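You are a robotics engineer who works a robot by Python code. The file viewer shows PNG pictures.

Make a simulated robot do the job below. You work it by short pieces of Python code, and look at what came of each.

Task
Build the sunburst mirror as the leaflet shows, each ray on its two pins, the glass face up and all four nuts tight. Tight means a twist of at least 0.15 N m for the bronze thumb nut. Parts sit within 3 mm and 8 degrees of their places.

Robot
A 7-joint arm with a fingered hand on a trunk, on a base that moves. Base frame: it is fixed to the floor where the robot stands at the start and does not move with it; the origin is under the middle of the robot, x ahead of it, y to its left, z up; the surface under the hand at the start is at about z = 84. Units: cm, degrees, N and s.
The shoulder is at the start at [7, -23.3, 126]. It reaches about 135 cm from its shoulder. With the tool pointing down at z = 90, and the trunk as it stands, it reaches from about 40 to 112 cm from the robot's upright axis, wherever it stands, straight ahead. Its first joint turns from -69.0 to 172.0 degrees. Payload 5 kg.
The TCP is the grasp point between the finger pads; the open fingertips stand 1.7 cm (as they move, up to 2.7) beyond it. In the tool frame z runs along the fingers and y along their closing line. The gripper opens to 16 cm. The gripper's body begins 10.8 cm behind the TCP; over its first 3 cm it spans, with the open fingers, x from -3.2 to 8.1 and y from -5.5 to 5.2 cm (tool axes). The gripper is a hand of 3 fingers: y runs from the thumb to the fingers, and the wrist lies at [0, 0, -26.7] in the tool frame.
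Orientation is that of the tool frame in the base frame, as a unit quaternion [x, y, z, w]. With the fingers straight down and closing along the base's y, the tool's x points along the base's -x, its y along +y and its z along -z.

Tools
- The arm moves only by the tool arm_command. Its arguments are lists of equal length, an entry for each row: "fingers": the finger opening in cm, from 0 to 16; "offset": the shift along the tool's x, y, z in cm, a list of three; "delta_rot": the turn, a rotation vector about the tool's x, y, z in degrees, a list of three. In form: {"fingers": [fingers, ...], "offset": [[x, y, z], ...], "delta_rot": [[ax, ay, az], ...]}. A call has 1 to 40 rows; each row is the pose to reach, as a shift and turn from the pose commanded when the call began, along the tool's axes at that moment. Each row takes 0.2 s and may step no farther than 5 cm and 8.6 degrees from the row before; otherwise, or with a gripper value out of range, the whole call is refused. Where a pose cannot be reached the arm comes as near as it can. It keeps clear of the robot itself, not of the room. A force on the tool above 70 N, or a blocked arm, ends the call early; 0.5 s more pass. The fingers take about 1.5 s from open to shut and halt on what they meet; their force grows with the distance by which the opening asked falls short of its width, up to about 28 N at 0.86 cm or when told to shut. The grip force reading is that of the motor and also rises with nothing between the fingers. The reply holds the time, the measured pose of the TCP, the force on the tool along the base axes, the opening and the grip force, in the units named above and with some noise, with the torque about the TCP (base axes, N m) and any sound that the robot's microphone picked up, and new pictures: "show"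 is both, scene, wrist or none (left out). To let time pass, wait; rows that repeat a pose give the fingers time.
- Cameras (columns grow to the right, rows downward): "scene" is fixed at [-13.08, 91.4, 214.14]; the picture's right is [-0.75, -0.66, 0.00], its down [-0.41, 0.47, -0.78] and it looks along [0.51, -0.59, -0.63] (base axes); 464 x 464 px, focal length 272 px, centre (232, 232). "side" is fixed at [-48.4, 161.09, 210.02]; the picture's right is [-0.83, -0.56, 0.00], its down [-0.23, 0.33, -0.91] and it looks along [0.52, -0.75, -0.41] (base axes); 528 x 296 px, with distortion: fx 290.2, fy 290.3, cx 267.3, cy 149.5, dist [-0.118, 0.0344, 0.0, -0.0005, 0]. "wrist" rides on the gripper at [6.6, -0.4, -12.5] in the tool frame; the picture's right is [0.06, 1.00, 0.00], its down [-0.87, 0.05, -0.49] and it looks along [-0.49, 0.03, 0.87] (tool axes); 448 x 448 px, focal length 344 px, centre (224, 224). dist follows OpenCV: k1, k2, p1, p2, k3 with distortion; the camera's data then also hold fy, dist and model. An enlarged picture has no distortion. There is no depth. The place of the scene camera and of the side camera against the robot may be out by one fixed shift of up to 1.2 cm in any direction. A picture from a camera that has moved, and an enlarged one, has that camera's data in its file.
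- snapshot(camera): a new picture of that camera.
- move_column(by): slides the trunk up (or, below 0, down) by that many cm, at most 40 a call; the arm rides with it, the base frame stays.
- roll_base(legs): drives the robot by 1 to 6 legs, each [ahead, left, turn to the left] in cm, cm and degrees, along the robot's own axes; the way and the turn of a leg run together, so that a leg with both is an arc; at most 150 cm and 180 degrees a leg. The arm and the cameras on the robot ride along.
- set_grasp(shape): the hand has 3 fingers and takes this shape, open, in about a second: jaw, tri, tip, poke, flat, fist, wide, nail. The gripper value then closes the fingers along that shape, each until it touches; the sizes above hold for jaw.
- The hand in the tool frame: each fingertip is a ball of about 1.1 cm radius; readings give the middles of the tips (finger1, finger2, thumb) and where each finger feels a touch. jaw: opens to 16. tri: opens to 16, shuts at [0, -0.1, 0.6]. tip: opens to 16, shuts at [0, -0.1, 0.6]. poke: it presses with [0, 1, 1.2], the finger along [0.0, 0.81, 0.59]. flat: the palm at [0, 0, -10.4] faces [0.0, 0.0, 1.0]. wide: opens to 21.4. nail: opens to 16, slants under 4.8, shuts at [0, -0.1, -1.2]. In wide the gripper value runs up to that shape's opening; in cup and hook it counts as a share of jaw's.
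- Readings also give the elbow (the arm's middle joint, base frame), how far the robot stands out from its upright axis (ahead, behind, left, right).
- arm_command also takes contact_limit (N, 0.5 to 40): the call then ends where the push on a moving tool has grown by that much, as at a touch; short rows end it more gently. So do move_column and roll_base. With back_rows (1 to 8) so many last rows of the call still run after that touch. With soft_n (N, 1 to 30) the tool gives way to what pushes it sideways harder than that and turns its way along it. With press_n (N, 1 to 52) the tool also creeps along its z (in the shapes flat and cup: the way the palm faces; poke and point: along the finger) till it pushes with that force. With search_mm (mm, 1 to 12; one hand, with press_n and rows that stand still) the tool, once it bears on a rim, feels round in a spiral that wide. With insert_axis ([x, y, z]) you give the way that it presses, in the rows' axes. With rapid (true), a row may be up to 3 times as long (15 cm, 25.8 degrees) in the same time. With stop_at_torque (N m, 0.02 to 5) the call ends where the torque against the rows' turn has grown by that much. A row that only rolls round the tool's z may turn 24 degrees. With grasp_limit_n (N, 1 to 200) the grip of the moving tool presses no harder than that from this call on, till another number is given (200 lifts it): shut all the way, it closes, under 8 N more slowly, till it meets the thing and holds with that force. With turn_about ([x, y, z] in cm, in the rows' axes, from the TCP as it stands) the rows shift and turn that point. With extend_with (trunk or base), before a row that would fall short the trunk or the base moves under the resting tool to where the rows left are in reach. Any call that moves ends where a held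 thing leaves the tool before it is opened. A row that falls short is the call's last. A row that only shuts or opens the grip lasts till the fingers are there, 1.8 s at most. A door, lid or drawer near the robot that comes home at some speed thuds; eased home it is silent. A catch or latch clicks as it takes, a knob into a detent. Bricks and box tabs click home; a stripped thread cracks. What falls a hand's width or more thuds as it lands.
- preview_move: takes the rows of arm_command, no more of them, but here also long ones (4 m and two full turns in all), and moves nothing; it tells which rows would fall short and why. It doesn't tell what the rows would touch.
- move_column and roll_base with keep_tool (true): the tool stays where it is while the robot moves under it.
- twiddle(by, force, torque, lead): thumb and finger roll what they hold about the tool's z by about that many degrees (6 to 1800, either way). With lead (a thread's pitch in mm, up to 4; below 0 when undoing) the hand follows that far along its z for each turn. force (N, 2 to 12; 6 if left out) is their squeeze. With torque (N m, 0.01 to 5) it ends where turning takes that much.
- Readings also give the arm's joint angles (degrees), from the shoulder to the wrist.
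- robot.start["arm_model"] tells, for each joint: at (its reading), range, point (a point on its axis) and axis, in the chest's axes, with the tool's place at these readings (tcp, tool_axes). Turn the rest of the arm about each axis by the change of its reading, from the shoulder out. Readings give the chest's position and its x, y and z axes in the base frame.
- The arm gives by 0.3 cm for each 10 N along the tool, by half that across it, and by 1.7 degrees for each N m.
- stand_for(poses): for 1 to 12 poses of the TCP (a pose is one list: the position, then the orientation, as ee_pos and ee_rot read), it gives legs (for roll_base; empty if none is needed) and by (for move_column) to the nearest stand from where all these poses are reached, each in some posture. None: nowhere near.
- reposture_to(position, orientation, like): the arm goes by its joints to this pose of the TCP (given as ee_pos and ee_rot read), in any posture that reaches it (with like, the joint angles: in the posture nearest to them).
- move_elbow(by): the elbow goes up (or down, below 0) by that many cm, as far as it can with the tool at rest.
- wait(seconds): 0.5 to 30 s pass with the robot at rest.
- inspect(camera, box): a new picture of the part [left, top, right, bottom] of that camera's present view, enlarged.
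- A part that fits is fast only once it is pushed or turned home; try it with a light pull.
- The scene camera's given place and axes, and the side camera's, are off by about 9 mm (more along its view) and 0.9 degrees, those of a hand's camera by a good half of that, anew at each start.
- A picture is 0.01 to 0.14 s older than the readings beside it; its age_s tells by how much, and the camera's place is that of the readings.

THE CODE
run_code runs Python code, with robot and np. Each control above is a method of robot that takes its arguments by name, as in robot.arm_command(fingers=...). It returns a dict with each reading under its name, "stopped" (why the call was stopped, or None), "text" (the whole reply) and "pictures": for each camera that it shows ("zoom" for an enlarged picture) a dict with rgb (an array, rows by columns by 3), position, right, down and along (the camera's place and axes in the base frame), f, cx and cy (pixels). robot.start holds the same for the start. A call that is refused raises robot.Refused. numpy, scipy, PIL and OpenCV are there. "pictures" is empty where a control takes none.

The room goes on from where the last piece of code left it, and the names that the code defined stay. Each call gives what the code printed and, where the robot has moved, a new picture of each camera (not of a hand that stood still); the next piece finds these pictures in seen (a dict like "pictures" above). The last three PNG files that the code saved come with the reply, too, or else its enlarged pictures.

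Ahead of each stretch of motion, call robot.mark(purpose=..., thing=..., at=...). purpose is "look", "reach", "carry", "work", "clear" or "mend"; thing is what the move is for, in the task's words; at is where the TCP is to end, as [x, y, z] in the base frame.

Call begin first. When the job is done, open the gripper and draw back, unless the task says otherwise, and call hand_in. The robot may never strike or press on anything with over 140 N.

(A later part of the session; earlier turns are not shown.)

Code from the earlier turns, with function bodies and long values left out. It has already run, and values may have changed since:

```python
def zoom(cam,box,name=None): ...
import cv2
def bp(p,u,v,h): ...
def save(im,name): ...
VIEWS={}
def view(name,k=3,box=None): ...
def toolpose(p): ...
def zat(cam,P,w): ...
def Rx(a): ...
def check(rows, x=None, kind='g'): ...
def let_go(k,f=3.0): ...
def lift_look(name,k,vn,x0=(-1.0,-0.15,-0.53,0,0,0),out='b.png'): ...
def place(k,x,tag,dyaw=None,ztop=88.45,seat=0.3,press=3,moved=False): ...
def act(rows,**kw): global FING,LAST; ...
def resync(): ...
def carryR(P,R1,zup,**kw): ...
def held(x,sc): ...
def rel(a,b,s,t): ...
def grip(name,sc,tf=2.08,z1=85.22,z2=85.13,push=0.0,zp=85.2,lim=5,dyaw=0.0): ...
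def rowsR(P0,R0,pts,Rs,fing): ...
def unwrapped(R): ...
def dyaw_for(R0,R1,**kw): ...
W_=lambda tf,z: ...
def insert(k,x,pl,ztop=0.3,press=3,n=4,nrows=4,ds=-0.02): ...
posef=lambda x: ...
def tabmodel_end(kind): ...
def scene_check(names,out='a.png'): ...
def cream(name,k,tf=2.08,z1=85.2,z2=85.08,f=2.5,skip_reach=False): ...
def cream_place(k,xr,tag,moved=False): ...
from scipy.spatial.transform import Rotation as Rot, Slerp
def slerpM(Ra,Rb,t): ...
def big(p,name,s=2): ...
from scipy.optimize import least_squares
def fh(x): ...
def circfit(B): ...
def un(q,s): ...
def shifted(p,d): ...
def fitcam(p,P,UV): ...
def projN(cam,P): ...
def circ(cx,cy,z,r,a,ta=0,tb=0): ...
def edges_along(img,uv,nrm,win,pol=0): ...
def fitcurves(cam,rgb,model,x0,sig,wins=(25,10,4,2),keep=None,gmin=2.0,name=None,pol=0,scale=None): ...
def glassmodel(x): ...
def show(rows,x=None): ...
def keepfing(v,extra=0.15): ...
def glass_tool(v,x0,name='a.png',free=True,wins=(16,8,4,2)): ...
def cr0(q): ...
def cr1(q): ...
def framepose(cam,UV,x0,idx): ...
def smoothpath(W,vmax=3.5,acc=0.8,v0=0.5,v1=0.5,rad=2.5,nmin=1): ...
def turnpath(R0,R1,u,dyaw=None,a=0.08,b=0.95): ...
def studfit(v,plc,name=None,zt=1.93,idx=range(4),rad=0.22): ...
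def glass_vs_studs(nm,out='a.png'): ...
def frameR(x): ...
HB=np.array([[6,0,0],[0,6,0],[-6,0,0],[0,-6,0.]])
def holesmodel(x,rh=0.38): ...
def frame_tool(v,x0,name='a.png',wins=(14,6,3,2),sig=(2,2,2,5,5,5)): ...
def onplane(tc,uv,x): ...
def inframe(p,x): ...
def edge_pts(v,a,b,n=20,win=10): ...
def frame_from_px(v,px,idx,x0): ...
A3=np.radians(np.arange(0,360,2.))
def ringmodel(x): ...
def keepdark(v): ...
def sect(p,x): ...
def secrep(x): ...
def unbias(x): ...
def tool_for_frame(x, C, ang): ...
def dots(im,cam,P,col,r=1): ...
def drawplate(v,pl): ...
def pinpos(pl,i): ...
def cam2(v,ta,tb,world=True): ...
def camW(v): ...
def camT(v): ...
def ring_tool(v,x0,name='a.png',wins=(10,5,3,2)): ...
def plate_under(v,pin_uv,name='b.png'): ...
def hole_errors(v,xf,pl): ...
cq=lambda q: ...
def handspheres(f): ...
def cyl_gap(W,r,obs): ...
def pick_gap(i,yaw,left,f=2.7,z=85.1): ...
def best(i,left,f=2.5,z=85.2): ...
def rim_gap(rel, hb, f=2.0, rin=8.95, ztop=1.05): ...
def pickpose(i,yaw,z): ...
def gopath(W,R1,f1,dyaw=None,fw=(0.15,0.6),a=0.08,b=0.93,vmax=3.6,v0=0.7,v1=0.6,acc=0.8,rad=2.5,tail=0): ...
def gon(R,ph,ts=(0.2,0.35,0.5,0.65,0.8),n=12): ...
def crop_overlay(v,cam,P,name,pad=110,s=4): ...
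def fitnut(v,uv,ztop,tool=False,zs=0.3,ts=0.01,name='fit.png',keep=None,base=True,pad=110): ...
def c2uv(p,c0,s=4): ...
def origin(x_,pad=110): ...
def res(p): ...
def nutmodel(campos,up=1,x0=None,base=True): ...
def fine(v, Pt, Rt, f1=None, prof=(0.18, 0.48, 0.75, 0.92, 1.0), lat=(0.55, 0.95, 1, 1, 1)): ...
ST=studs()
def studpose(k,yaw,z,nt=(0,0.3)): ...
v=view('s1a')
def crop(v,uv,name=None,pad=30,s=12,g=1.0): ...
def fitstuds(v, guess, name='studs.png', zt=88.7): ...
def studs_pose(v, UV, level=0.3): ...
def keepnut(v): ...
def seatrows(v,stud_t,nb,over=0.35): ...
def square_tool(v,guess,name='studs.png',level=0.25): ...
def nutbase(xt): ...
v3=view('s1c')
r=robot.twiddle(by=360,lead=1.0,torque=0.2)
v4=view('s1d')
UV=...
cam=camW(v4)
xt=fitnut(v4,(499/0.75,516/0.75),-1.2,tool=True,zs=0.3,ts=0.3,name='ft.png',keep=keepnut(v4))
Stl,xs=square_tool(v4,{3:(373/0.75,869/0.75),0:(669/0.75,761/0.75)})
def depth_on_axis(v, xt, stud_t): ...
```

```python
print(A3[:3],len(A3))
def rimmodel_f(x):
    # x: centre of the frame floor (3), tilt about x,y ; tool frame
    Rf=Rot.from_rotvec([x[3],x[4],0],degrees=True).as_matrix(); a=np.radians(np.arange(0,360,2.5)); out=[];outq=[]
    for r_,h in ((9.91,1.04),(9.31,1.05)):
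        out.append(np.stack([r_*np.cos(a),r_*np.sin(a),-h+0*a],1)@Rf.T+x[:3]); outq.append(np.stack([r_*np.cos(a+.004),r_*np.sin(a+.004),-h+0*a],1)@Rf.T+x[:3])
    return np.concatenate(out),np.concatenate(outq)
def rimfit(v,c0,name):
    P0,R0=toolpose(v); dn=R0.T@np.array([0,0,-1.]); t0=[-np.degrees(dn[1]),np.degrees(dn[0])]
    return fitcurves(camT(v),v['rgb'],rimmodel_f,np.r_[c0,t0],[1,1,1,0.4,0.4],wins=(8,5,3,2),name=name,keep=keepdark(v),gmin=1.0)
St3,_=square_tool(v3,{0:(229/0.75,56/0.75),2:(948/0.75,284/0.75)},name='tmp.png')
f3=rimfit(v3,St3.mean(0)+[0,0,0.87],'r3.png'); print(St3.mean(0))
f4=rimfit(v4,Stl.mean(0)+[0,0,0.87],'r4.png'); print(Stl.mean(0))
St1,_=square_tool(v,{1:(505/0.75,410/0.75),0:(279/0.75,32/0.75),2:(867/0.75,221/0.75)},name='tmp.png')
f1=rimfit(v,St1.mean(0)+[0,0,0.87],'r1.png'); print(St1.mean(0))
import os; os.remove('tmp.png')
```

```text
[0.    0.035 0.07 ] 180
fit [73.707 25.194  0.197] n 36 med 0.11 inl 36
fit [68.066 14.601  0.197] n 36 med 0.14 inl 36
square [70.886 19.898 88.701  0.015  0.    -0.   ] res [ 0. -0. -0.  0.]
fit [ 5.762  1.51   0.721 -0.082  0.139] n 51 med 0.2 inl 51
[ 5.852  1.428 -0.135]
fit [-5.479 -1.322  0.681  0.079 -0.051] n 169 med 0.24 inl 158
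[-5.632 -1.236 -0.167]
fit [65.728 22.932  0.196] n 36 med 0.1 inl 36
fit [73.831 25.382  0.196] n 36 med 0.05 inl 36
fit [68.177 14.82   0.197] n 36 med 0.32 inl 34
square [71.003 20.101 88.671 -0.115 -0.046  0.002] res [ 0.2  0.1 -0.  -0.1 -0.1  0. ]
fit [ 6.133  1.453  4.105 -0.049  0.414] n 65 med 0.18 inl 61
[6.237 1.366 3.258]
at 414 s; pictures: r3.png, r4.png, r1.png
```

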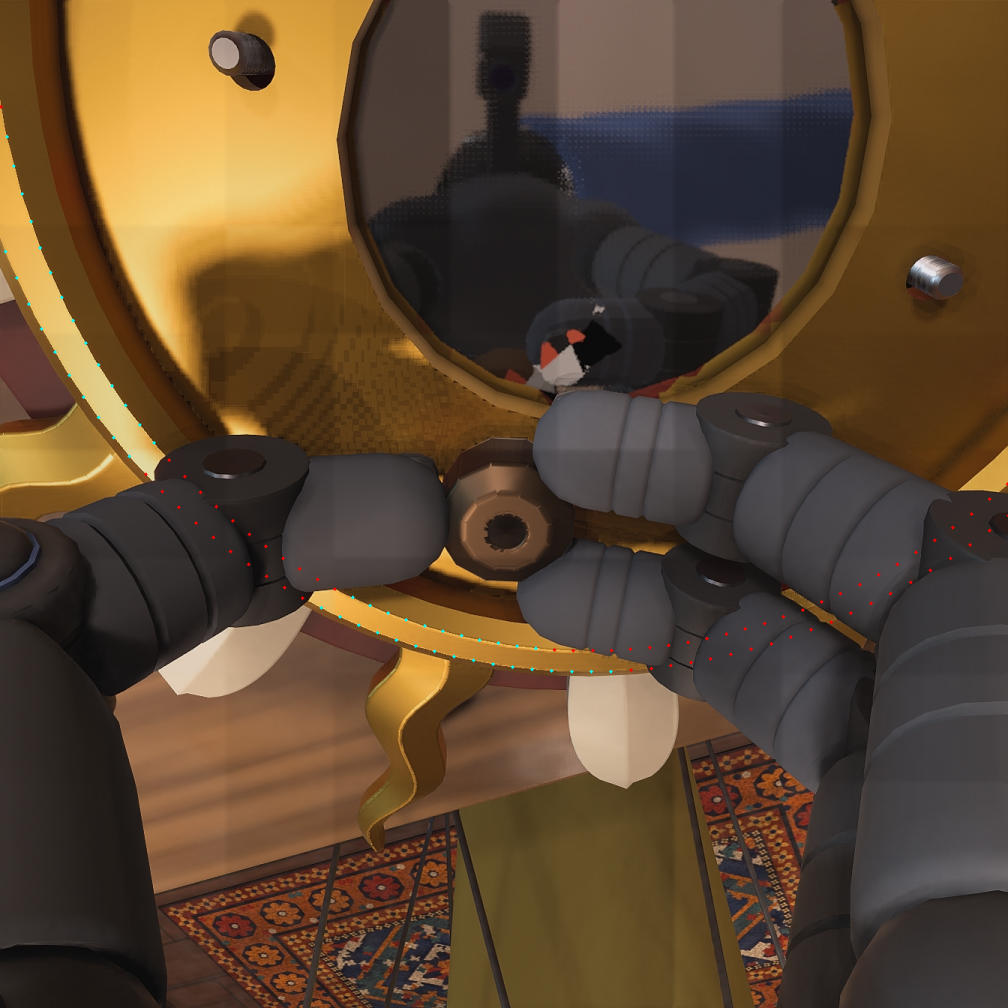

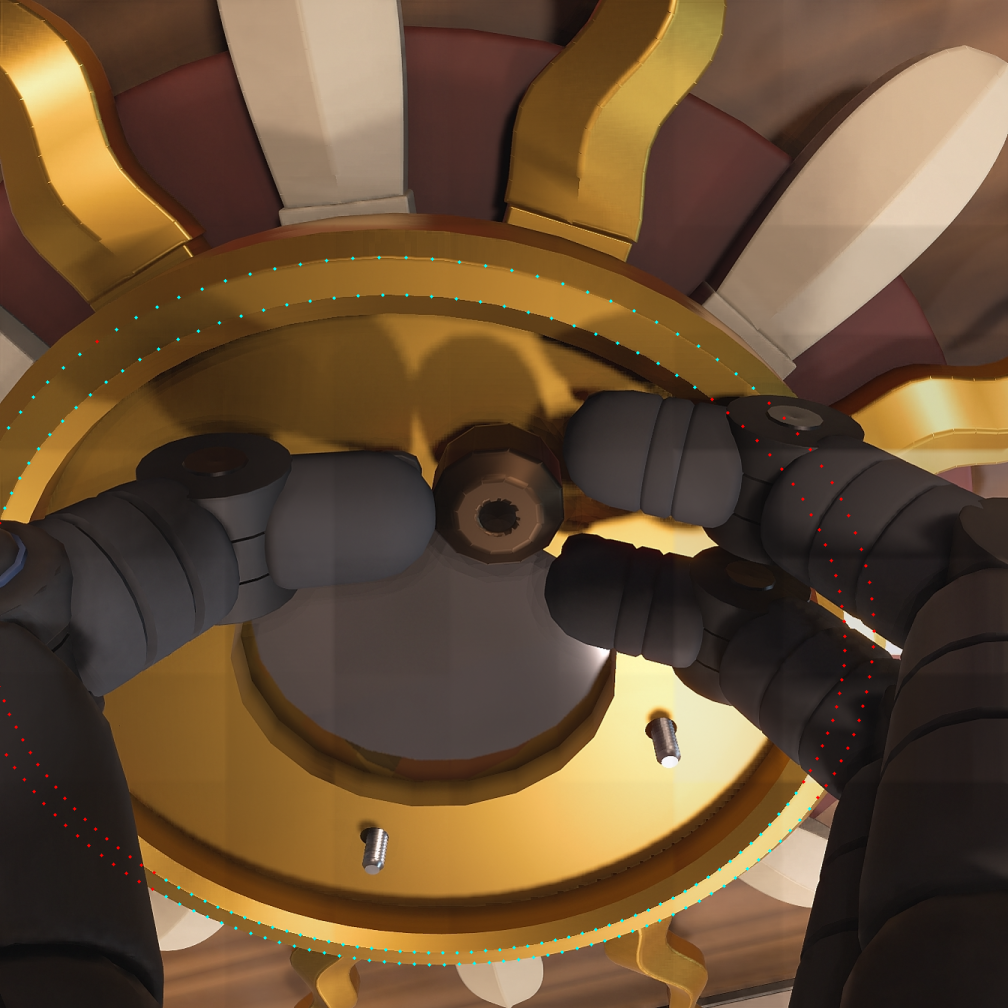

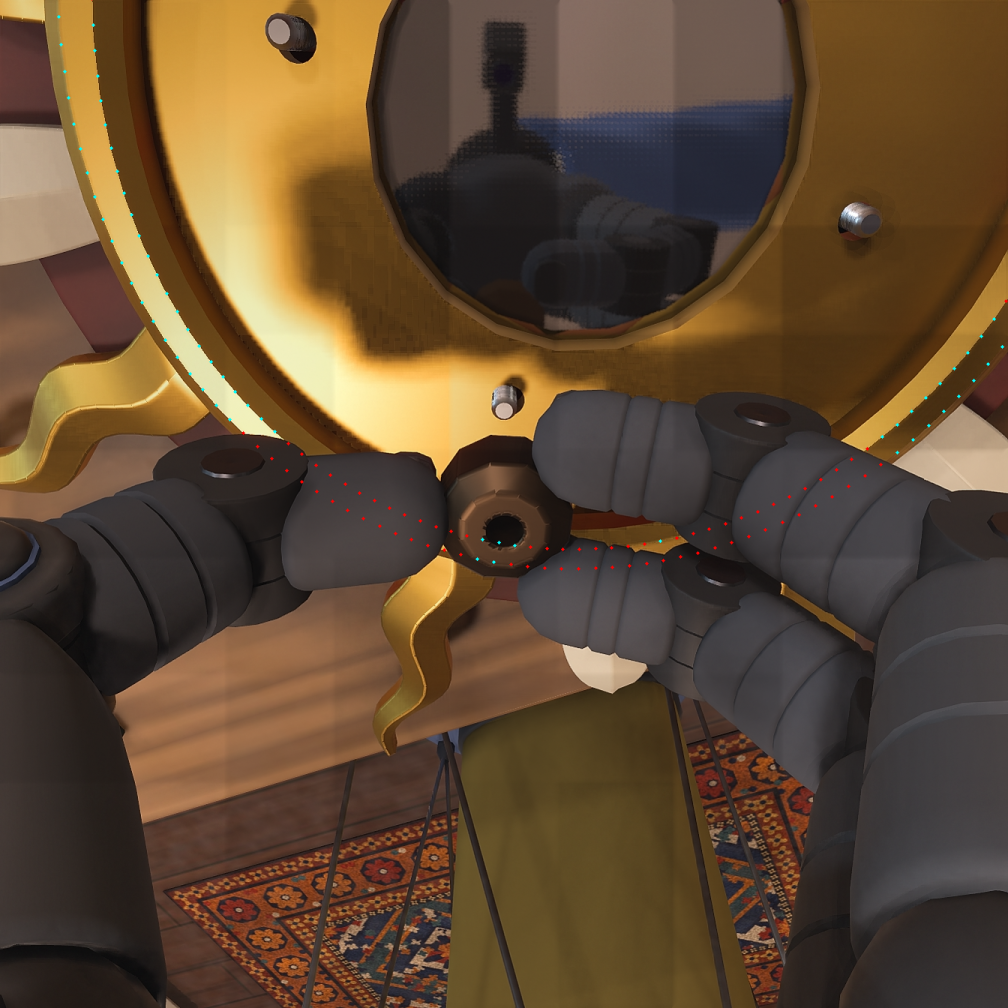

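```python
pz=zoom('wrist',[184,180,259,255]); print(pz['rgb'].shape,pz['f'],pz['cx'],pz['cy'])
save(cv2.resize((255*(pz['rgb']/255.)**0.55).astype(np.uint8),None,fx=2.2,fy=2.2,interpolation=cv2.INTER_CUBIC),'z4.png')
def rawcrop(v,name,c=(672,680),pad=110,s=4.5,g=0.55):
    cr=v['rgb'][c[1]-pad:c[1]+pad,c[0]-pad:c[0]+pad]; save(cv2.resize((255*(cr/255.)**g).astype(np.uint8),None,fx=s,fy=s,interpolation=cv2.INTER_CUBIC),name)
rawcrop(v3,'c3.png',c=(672,672)); rawcrop(v4,'c4.png',c=(672,672))
```

```text
(448, 448, 3) 2051.7 238.9 262.8
at 414 s; pictures: z4.png, c3.png, c4.png
```

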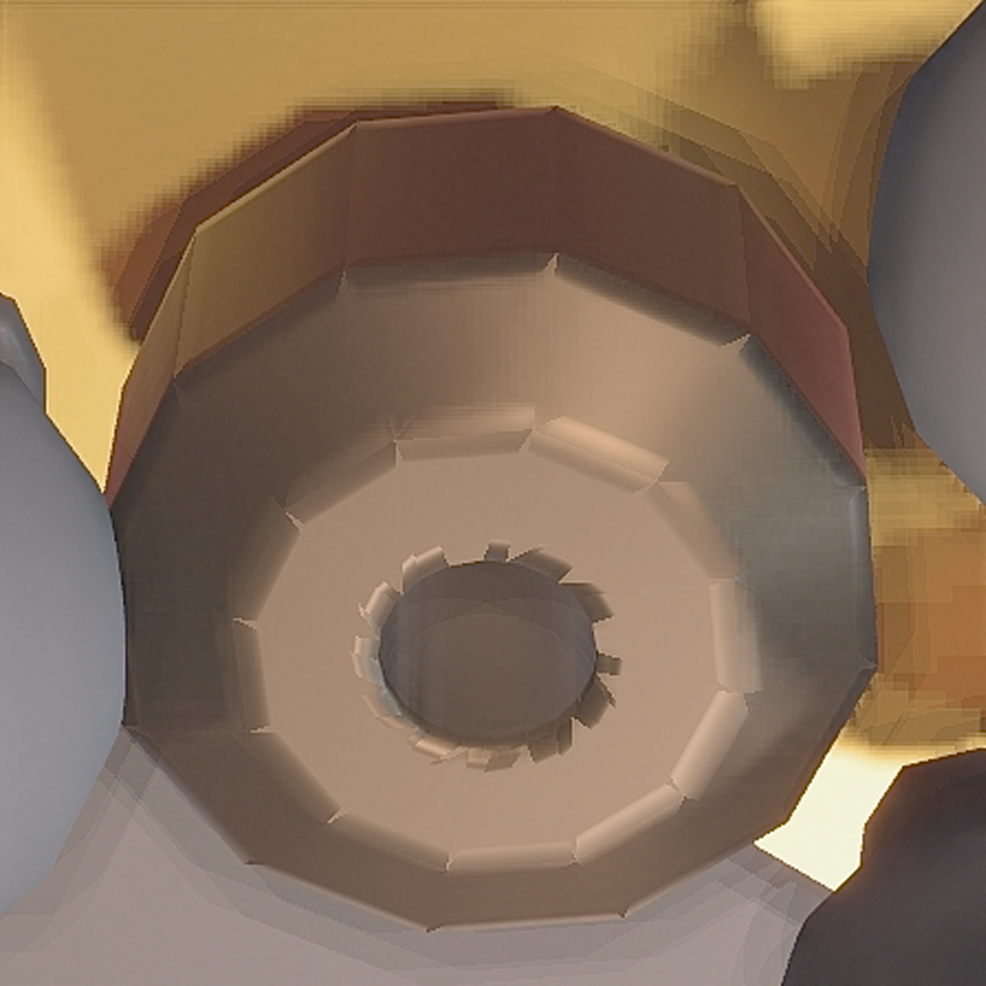

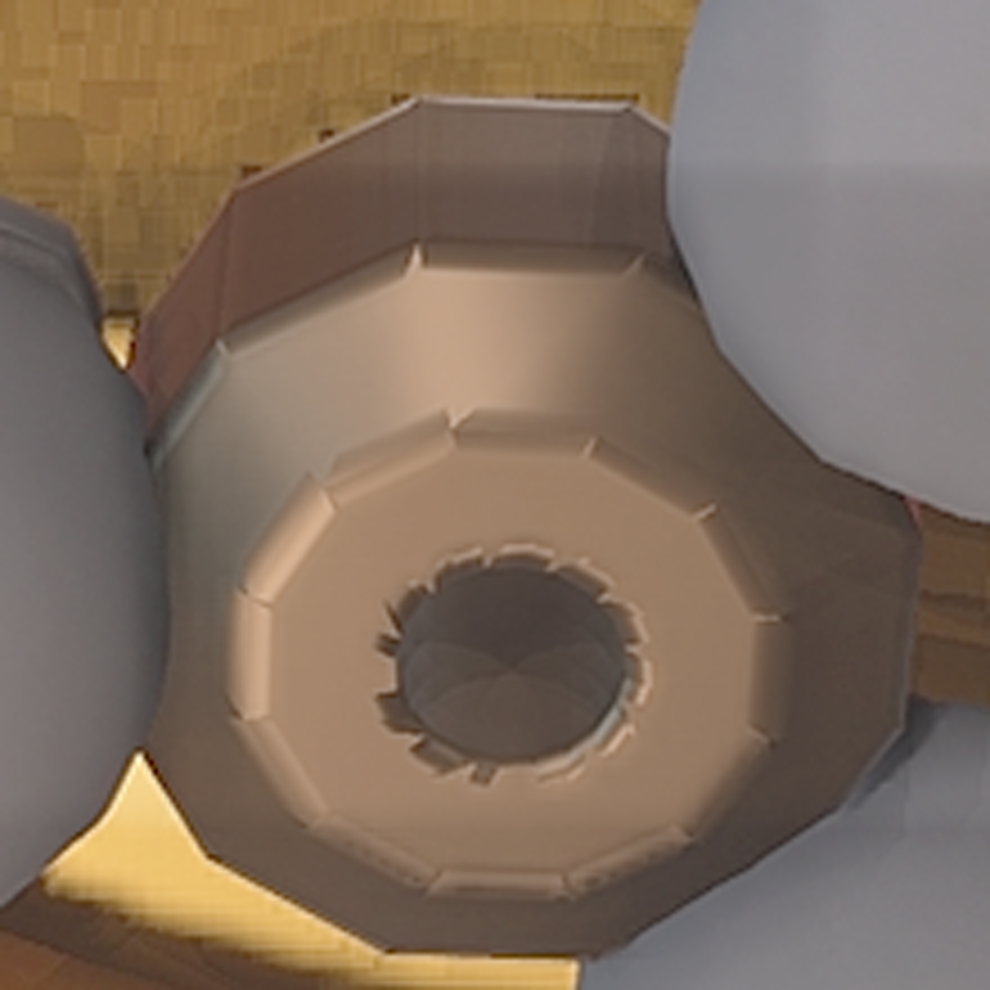

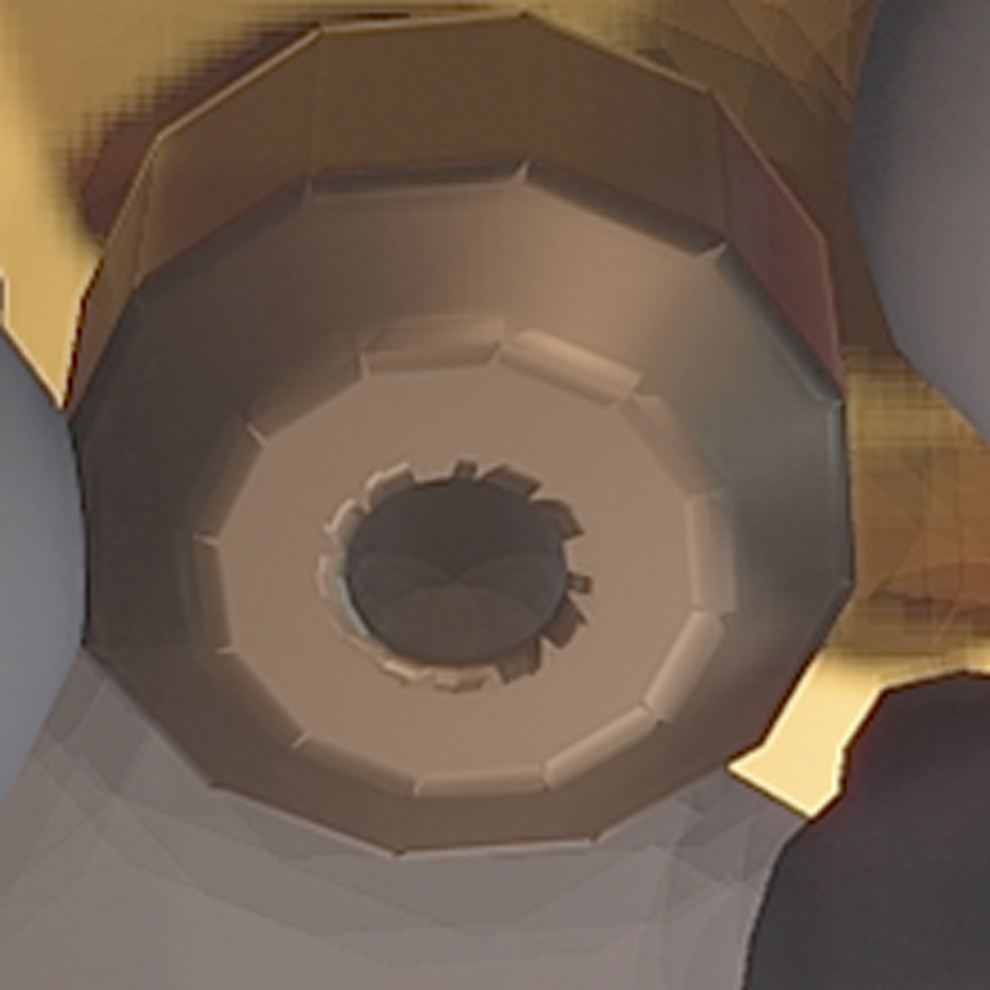

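```python
D3=dict(S={0:(416,243),1:(638,250),4:(906,725),6:(599,960),7:(384,955),8:(207,860),11:(219,343)},B={0:(422,96),1:(632,102),11:(236,188),10:(139,335)},
 T={0:(453,446),1:(582,455),2:(692,522),3:(752,620),4:(748,730),5:(676,820),6:(562,872),7:(437,868),8:(329,812),9:(267,715),10:(272,606),11:(336,507)})
D4=dict(S={0:(307,181),1:(529,160),2:(725,242),3:(843,400),4:(855,582),5:(765,747),6:(597,842),7:(395,855),8:(214,785),9:(88,643),11:(137,288)},B={0:(318,29),1:(526,12),2:(710,89),3:(824,237),11:(159,133),10:(82,300)},
 T={0:(368,378),1:(495,365),2:(612,410),3:(685,498),4:(692,608),5:(643,705),6:(540,765),7:(416,778),8:(307,735),9:(233,650),10:(222,543),11:(270,443)})
def vres(cam,D,x,dims):
    Rt=Rot.from_rotvec([x[4],x[5],0],degrees=True).as_matrix(); out=[]
    for key,(R_,h) in dict(S=(1.25,dims[0]),B=(1.25,dims[1]),T=(dims[2],0)).items():
        for k,p in D[key].items():
            a=np.radians(x[3]+30*k); P=Rt@np.array([R_*np.cos(a),R_*np.sin(a),h])+x[:3]
            out+=list(projN(cam,P[None])[0]-(562+np.array(p)/4.5-0.5))
    return np.array(out)
c3_,c4_=camT(v3),camT(v4)
f=lambda p:np.r_[vres(c3_,D3,p[:6],[0.304,1.418,p[12]]),vres(c4_,D4,p[6:12],[0.304,1.418,p[12]])]
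rr=least_squares(f,[0,0.2,-1.45,-15,0,0,0.1,0,-1.2,-25,0,0,0.75]); print(rr.x[:6].round(3),rr.x[6:12].round(3),rr.x[12].round(3),np.abs(rr.fun).mean().round(2),np.abs(rr.fun).max().round(2))
J=rr.jac; print(np.sqrt(np.diag(np.linalg.inv(J.T@J))*np.mean(rr.fun**2)).round(3))
print(nutbase(rr.x[:6]).round(3),nutbase(rr.x[6:12]).round(3))
```

```text
[  0.127   0.198  -1.638 -16.952  -0.27   -1.96 ] [  0.13    0.04   -1.131 -24.673   0.148  -0.023] 0.727 0.42 1.63
[0.012 0.002 0.02  0.114 0.181 0.189 0.01  0.002 0.017 0.101 0.156 0.169 0.002]
[ 0.078  0.205 -0.219] [0.13  0.037 0.289]
at 414 s; pictures: none, as the robot has not moved
```

```python
va,vb=VIEWS['n3a'],VIEWS['n3b']
def tile(items,name,pad=60,s=4,g=0.55):
    ims=[]
    for v_,c in items:
        cr=v_['rgb'][c[1]-pad:c[1]+pad,c[0]-pad:c[0]+pad]; ims.append(cv2.resize((255*(cr/255.)**g).astype(np.uint8),None,fx=s,fy=s,interpolation=cv2.INTER_CUBIC))
    save(np.hstack(ims),name)
tile([(va,(757,300)),(vb,(772,384))],'mc.png',pad=40,s=7)
tile([(va,(424,872)),(vb,(366,1036))],'n1.png',pad=85,s=4)
pz=zat('scene',[90.0,-29,85.5],16); save(cv2.resize((255*(pz['rgb']/255.)**0.6).astype(np.uint8),None,fx=2,fy=2,interpolation=cv2.INTER_CUBIC),'sc.png')
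```

```text
at 414 s; pictures: mc.png, n1.png, sc.png
```

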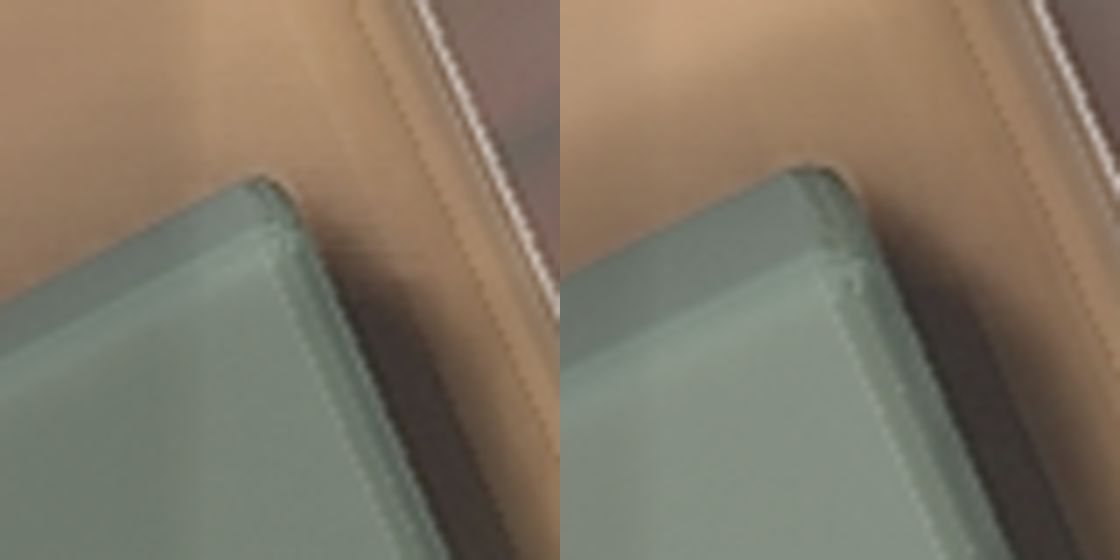

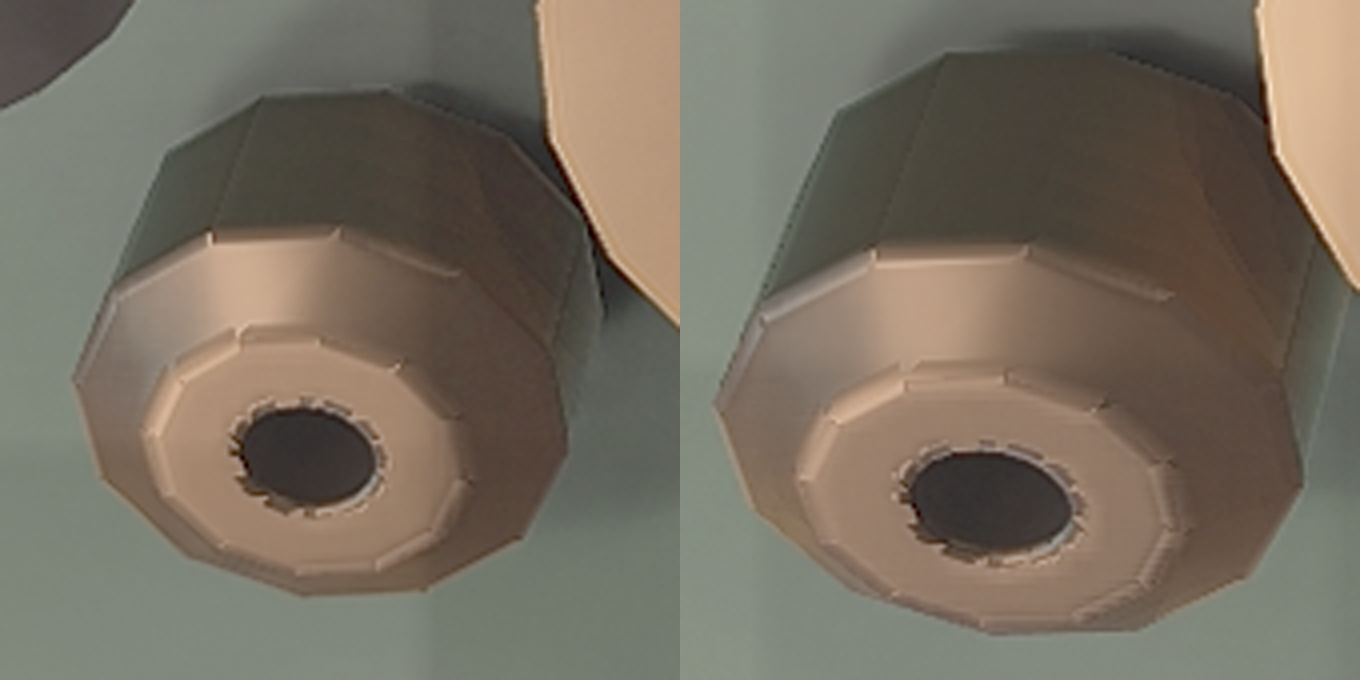

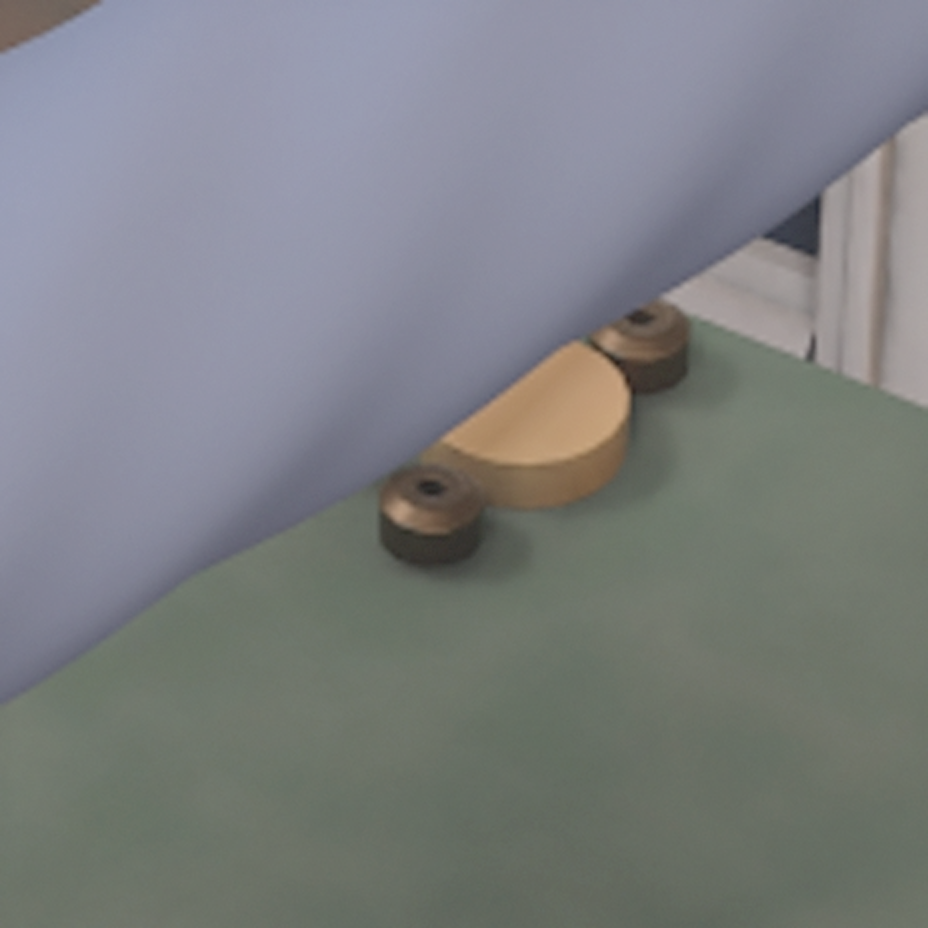

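```python
r=robot.twiddle(by=360,lead=0.3,torque=0.2); LAST=r; print(r['text']); resync()
v5=view('s1e'); big(v5,'s1e.png',0.75); rawcrop(v5,'c5.png',c=(672,672))
```

```text
t: 440.6
ee_pos: [65.32, 22.73, 88.93]
ee_rot: [0.141, 0.99, -0.001, -0.002]
ft_force: [0.0, 0.1, 0.2]
mean force: [-0.72, -0.07, 0.0]
wrist_torque: [-0.01, 0.01, -0.01]
opening: 1.93
grasp_force: 0.0
shape: nail
fingertips: [[1.47, 1.97, -1.13], [-1.51, 2.0, -1.21], [-0.03, -2.0, -1.32]]
joint angles: [97.1, 45.8, -99.6, 123.2, -83.7, 1.6, 103.3]
elbow: [58.58, -18.58, 129.69]
trunk travel left (down, up): [-64.4, 29.6]
robot x, y, heading: [0.34, 32.71, 9.9]
stands out: [68.7, 28.0, 28.0, 70.1]
chest position: [0.77, 32.67, 125.46]
chest axes: [[0.9849, 0.1732, -0.0042], [-0.1732, 0.9849, 0.0041], [0.0049, -0.0033, 1.0]]
fingers rolled: 360.0
strokes: 3
at 441 s; pictures: scene, wrist, side, s1e.png, c5.png
```

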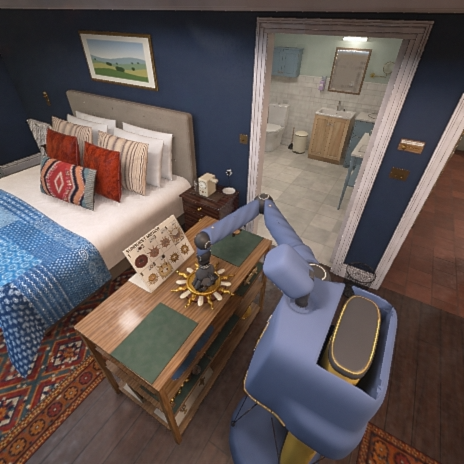

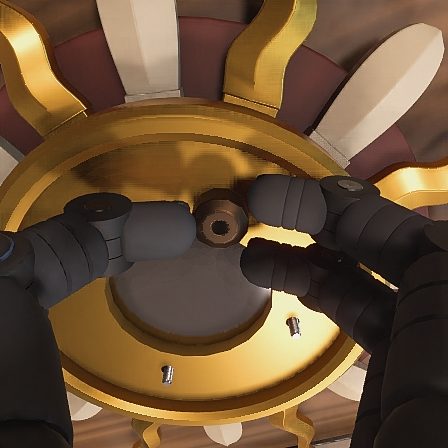

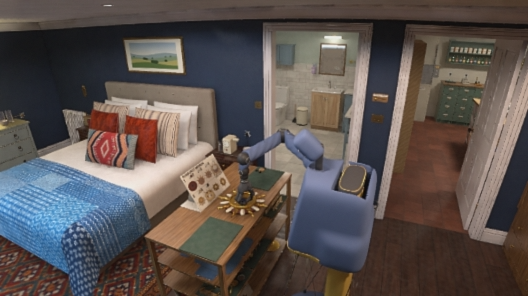

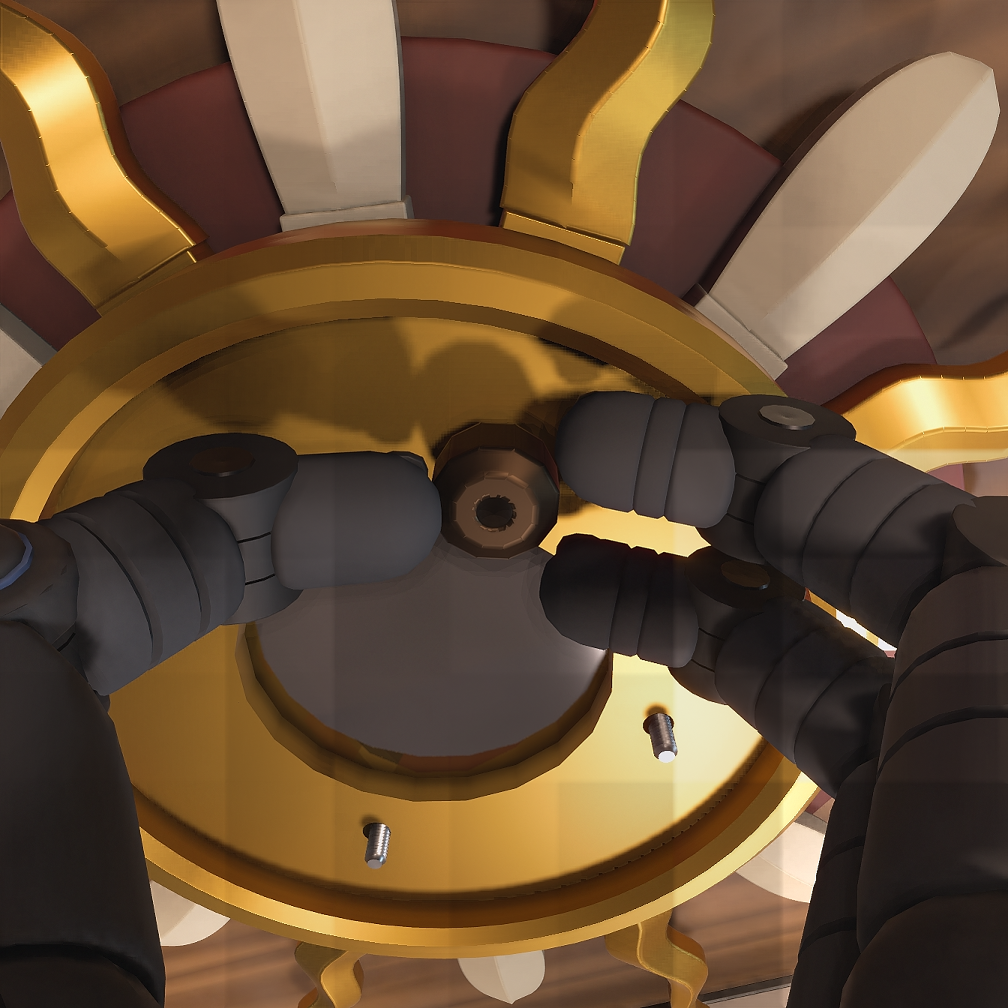

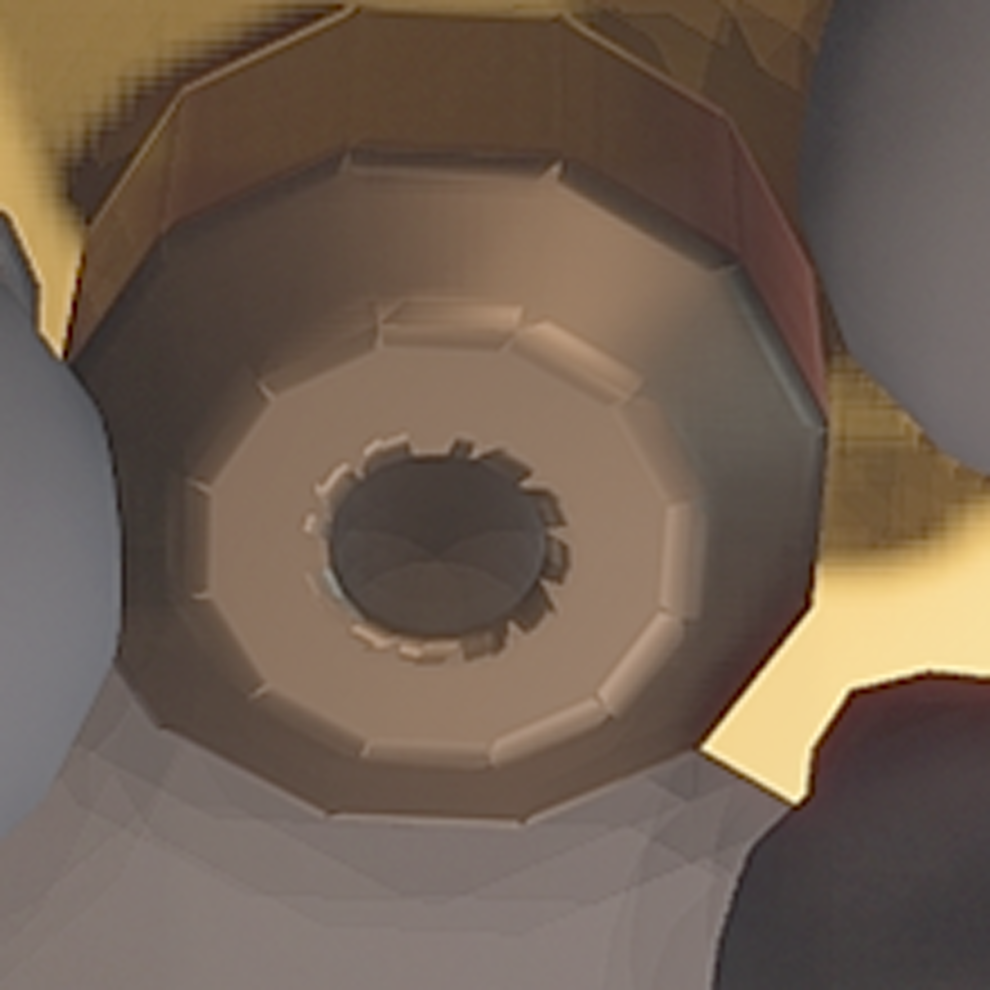

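```python
D5=dict(S={0:(349,148),1:(565,160),2:(741,260),3:(826,428),4:(812,605),5:(699,750),6:(526,822),7:(329,815),8:(163,727),11:(165,235)},B={0:(357,5),1:(562,13),2:(727,113),11:(183,90),10:(87,235)},
 T={0:(384,345),1:(509,348),2:(612,407),3:(666,503),4:(660,610),5:(596,695),6:(489,745),7:(368,741),8:(270,685),9:(211,595),10:(213,490),11:(277,400)})
def vfit(v_,D):
    c=camT(v_); rr=least_squares(lambda p:vres(c,D,p,[0.304,1.418,0.727]),[0.1,0,-1.1,-20,0,0]); print('nut',rr.x.round(3),np.abs(rr.fun).mean().round(2),'base',nutbase(rr.x).round(3)); return rr.x
x5=vfit(v5,D5)
St5,_=square_tool(v5,{3:(376/0.75,863/0.75),0:(666/0.75,756/0.75)},name='st.png'); print(St5[1].round(3),St5.mean(0).round(3))
f5=rimfit(v5,St5.mean(0)+[0.15,-0.08,0.87],'r5.png')
```

```text
nut [ -0.001  -0.014  -0.757 -16.643  -0.017  -0.277] 0.39 base [-0.008 -0.013  0.663]
fit [75.896 17.148  0.198] n 36 med 0.09 inl 35
fit [73.442 25.294  0.2  ] n 36 med 0.08 inl 36
square [70.565 20.005 88.735 -0.173  0.009  0.001] res [ 0.  0. -0. -0.]
[ 0.105 -0.023  0.129] [-5.767 -1.256  0.113]
fit [-5.62  -1.335  0.958 -0.127 -0.161] n 172 med 0.27 inl 157
at 441 s; pictures: st.png, r5.png
```

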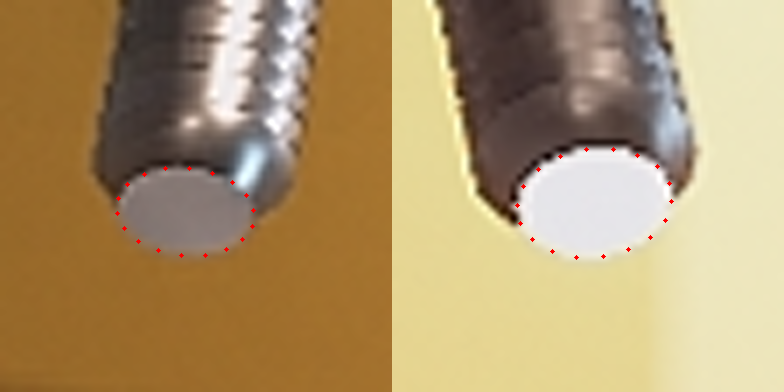

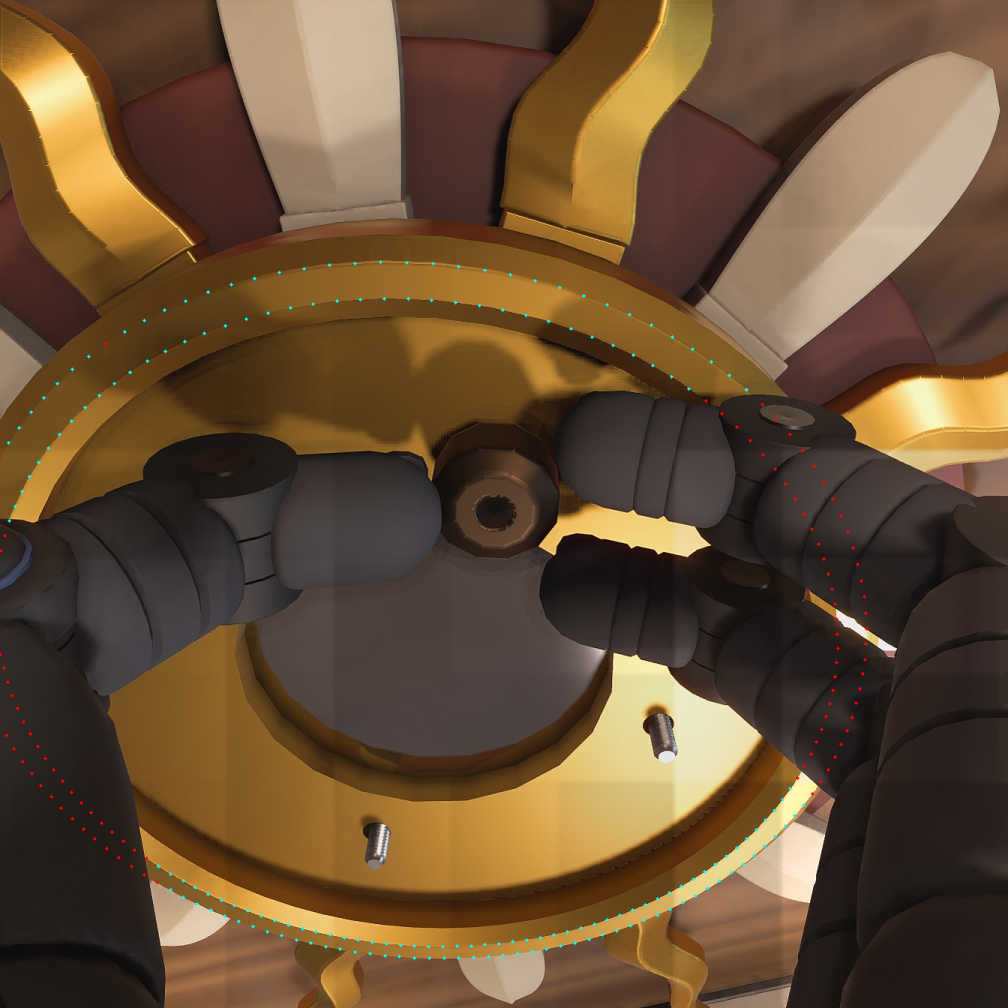

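```python
def rollrows(total,f,z0=0.0,z1=None,step=24):
    n=int(np.ceil(abs(total)/step-1e-9)); a=np.linspace(0,total,n+1)[1:]
    return dict(fingers=[f]*n,offset=[[0,0,z0]]*n,delta_rot=[[0,0,float(b)] for b in a])
rows=rollrows(-186,2.1); n=len(rows['fingers'])
rows['fingers']+=[2.1,0.0]; rows['offset']=rows['offset']+[[0,0,0.3]]*2; rows['delta_rot']+=[[0,0,-186.]]*2
print(robot.preview_move(**rows)['text'])
FING=2.1
r=act(rows,grasp_limit_n=6); print(r['text'])
v6=view('s1f'); big(v6,'s1f.png',0.75)
```

```text
every row is in reach
fingertips at the last pose, as now bent (base frame): [[66.5, 20.6, 89.7], [63.5, 21.1, 89.7], [65.7, 24.9, 89.8]]
t: 444.2
ee_pos: [65.35, 23.0, 88.53]
ee_rot: [0.996, -0.088, -0.002, 0.0]
ft_force: [-0.7, 0.7, 2.1]
wrist_torque: [-0.04, -0.03, -0.01]
opening: 1.16
grasp_force: 4.3
shape: nail
fingertips: [[1.49, 1.62, -1.19], [-1.5, 1.45, -1.1], [-0.03, -2.0, -1.32]]
touch: [[0.93, 0.79, -0.45], [-0.8, 0.78, -0.56], [-0.15, -1.21, -0.94]]
joint angles: [102.5, 44.7, -107.4, 123.4, -78.5, 2.7, -82.3]
elbow: [58.7, -17.96, 133.56]
joints allow a turn about the tool's z of: [250.0, -90.0]
trunk travel left (down, up): [-64.4, 29.6]
robot x, y, heading: [0.34, 32.71, 9.9]
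stands out: [71.4, 28.0, 28.0, 69.8]
chest position: [0.74, 32.72, 125.56]
chest axes: [[0.9849, 0.1732, -0.0041], [-0.1732, 0.9849, 0.004], [0.0048, -0.0033, 1.0]]
at 444 s; pictures: scene, wrist, side, s1f.png
```

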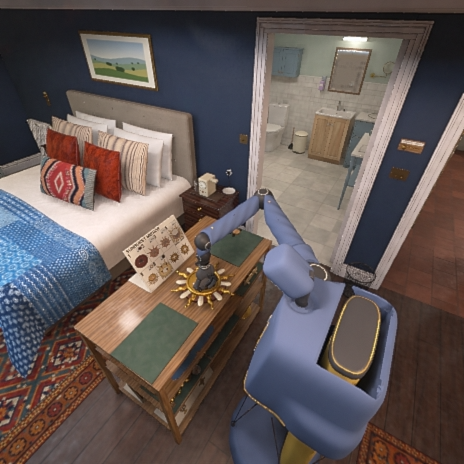

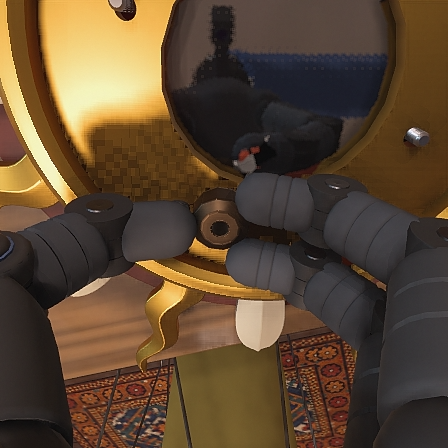

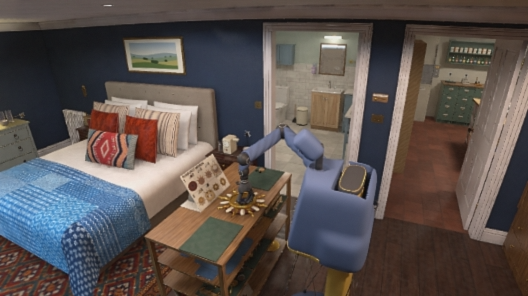

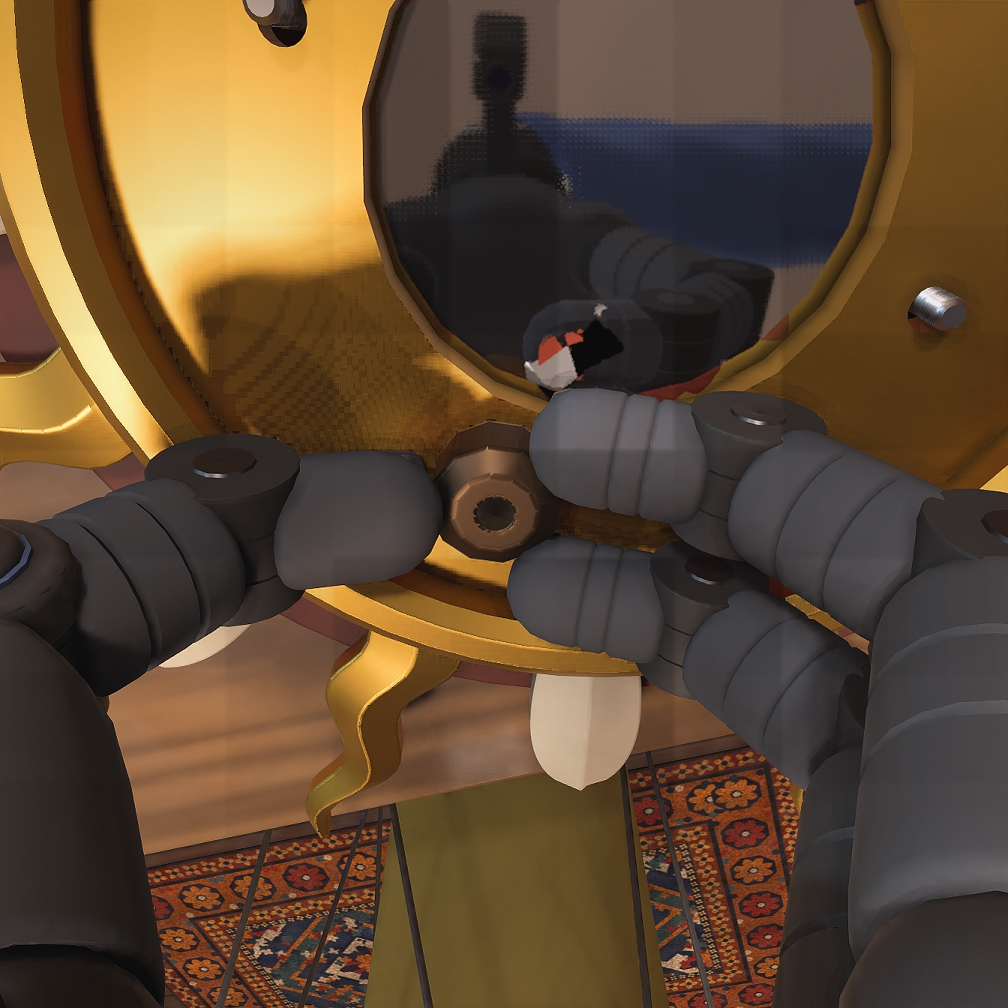

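```python
rawcrop(v6,'c6.png',c=(672,672))
r=act(rollrows(216,0.0),stop_at_torque=0.1,grasp_limit_n=8); print(r['text'])
v7=view('s1g'); big(v7,'s1g.png',0.75); rawcrop(v7,'c7.png',c=(672,672))
```

```text
t: 446.9
ee_pos: [65.4, 22.99, 88.54]
ee_rot: [0.394, 0.919, 0.0, 0.0]
ft_force: [3.7, -1.8, 0.9]
wrist_torque: [0.04, 0.02, 0.0]
opening: 1.06
grasp_force: 8.1
shape: nail
fingertips: [[1.56, 1.4, -1.08], [-1.65, 1.53, -1.07], [0.0, -1.96, -1.35]]
touch: [[0.91, 0.71, -0.18], [-0.9, 0.81, -0.18], [-0.12, -1.26, -0.77]]
joint angles: [104.8, 44.3, -110.2, 123.7, -76.3, 3.2, 134.3]
elbow: [58.03, -17.61, 135.2]
joints allow a turn about the tool's z of: [40.0, -310.0]
trunk travel left (down, up): [-64.4, 29.6]
robot x, y, heading: [0.34, 32.71, 9.9]
stands out: [70.7, 28.0, 28.0, 69.7]
chest position: [0.91, 32.67, 125.4]
chest axes: [[0.9849, 0.1732, -0.0044], [-0.1732, 0.9849, 0.0043], [0.0051, -0.0035, 1.0]]
at 447 s; pictures: scene, wrist, side, c6.png, s1g.png, c7.png
```

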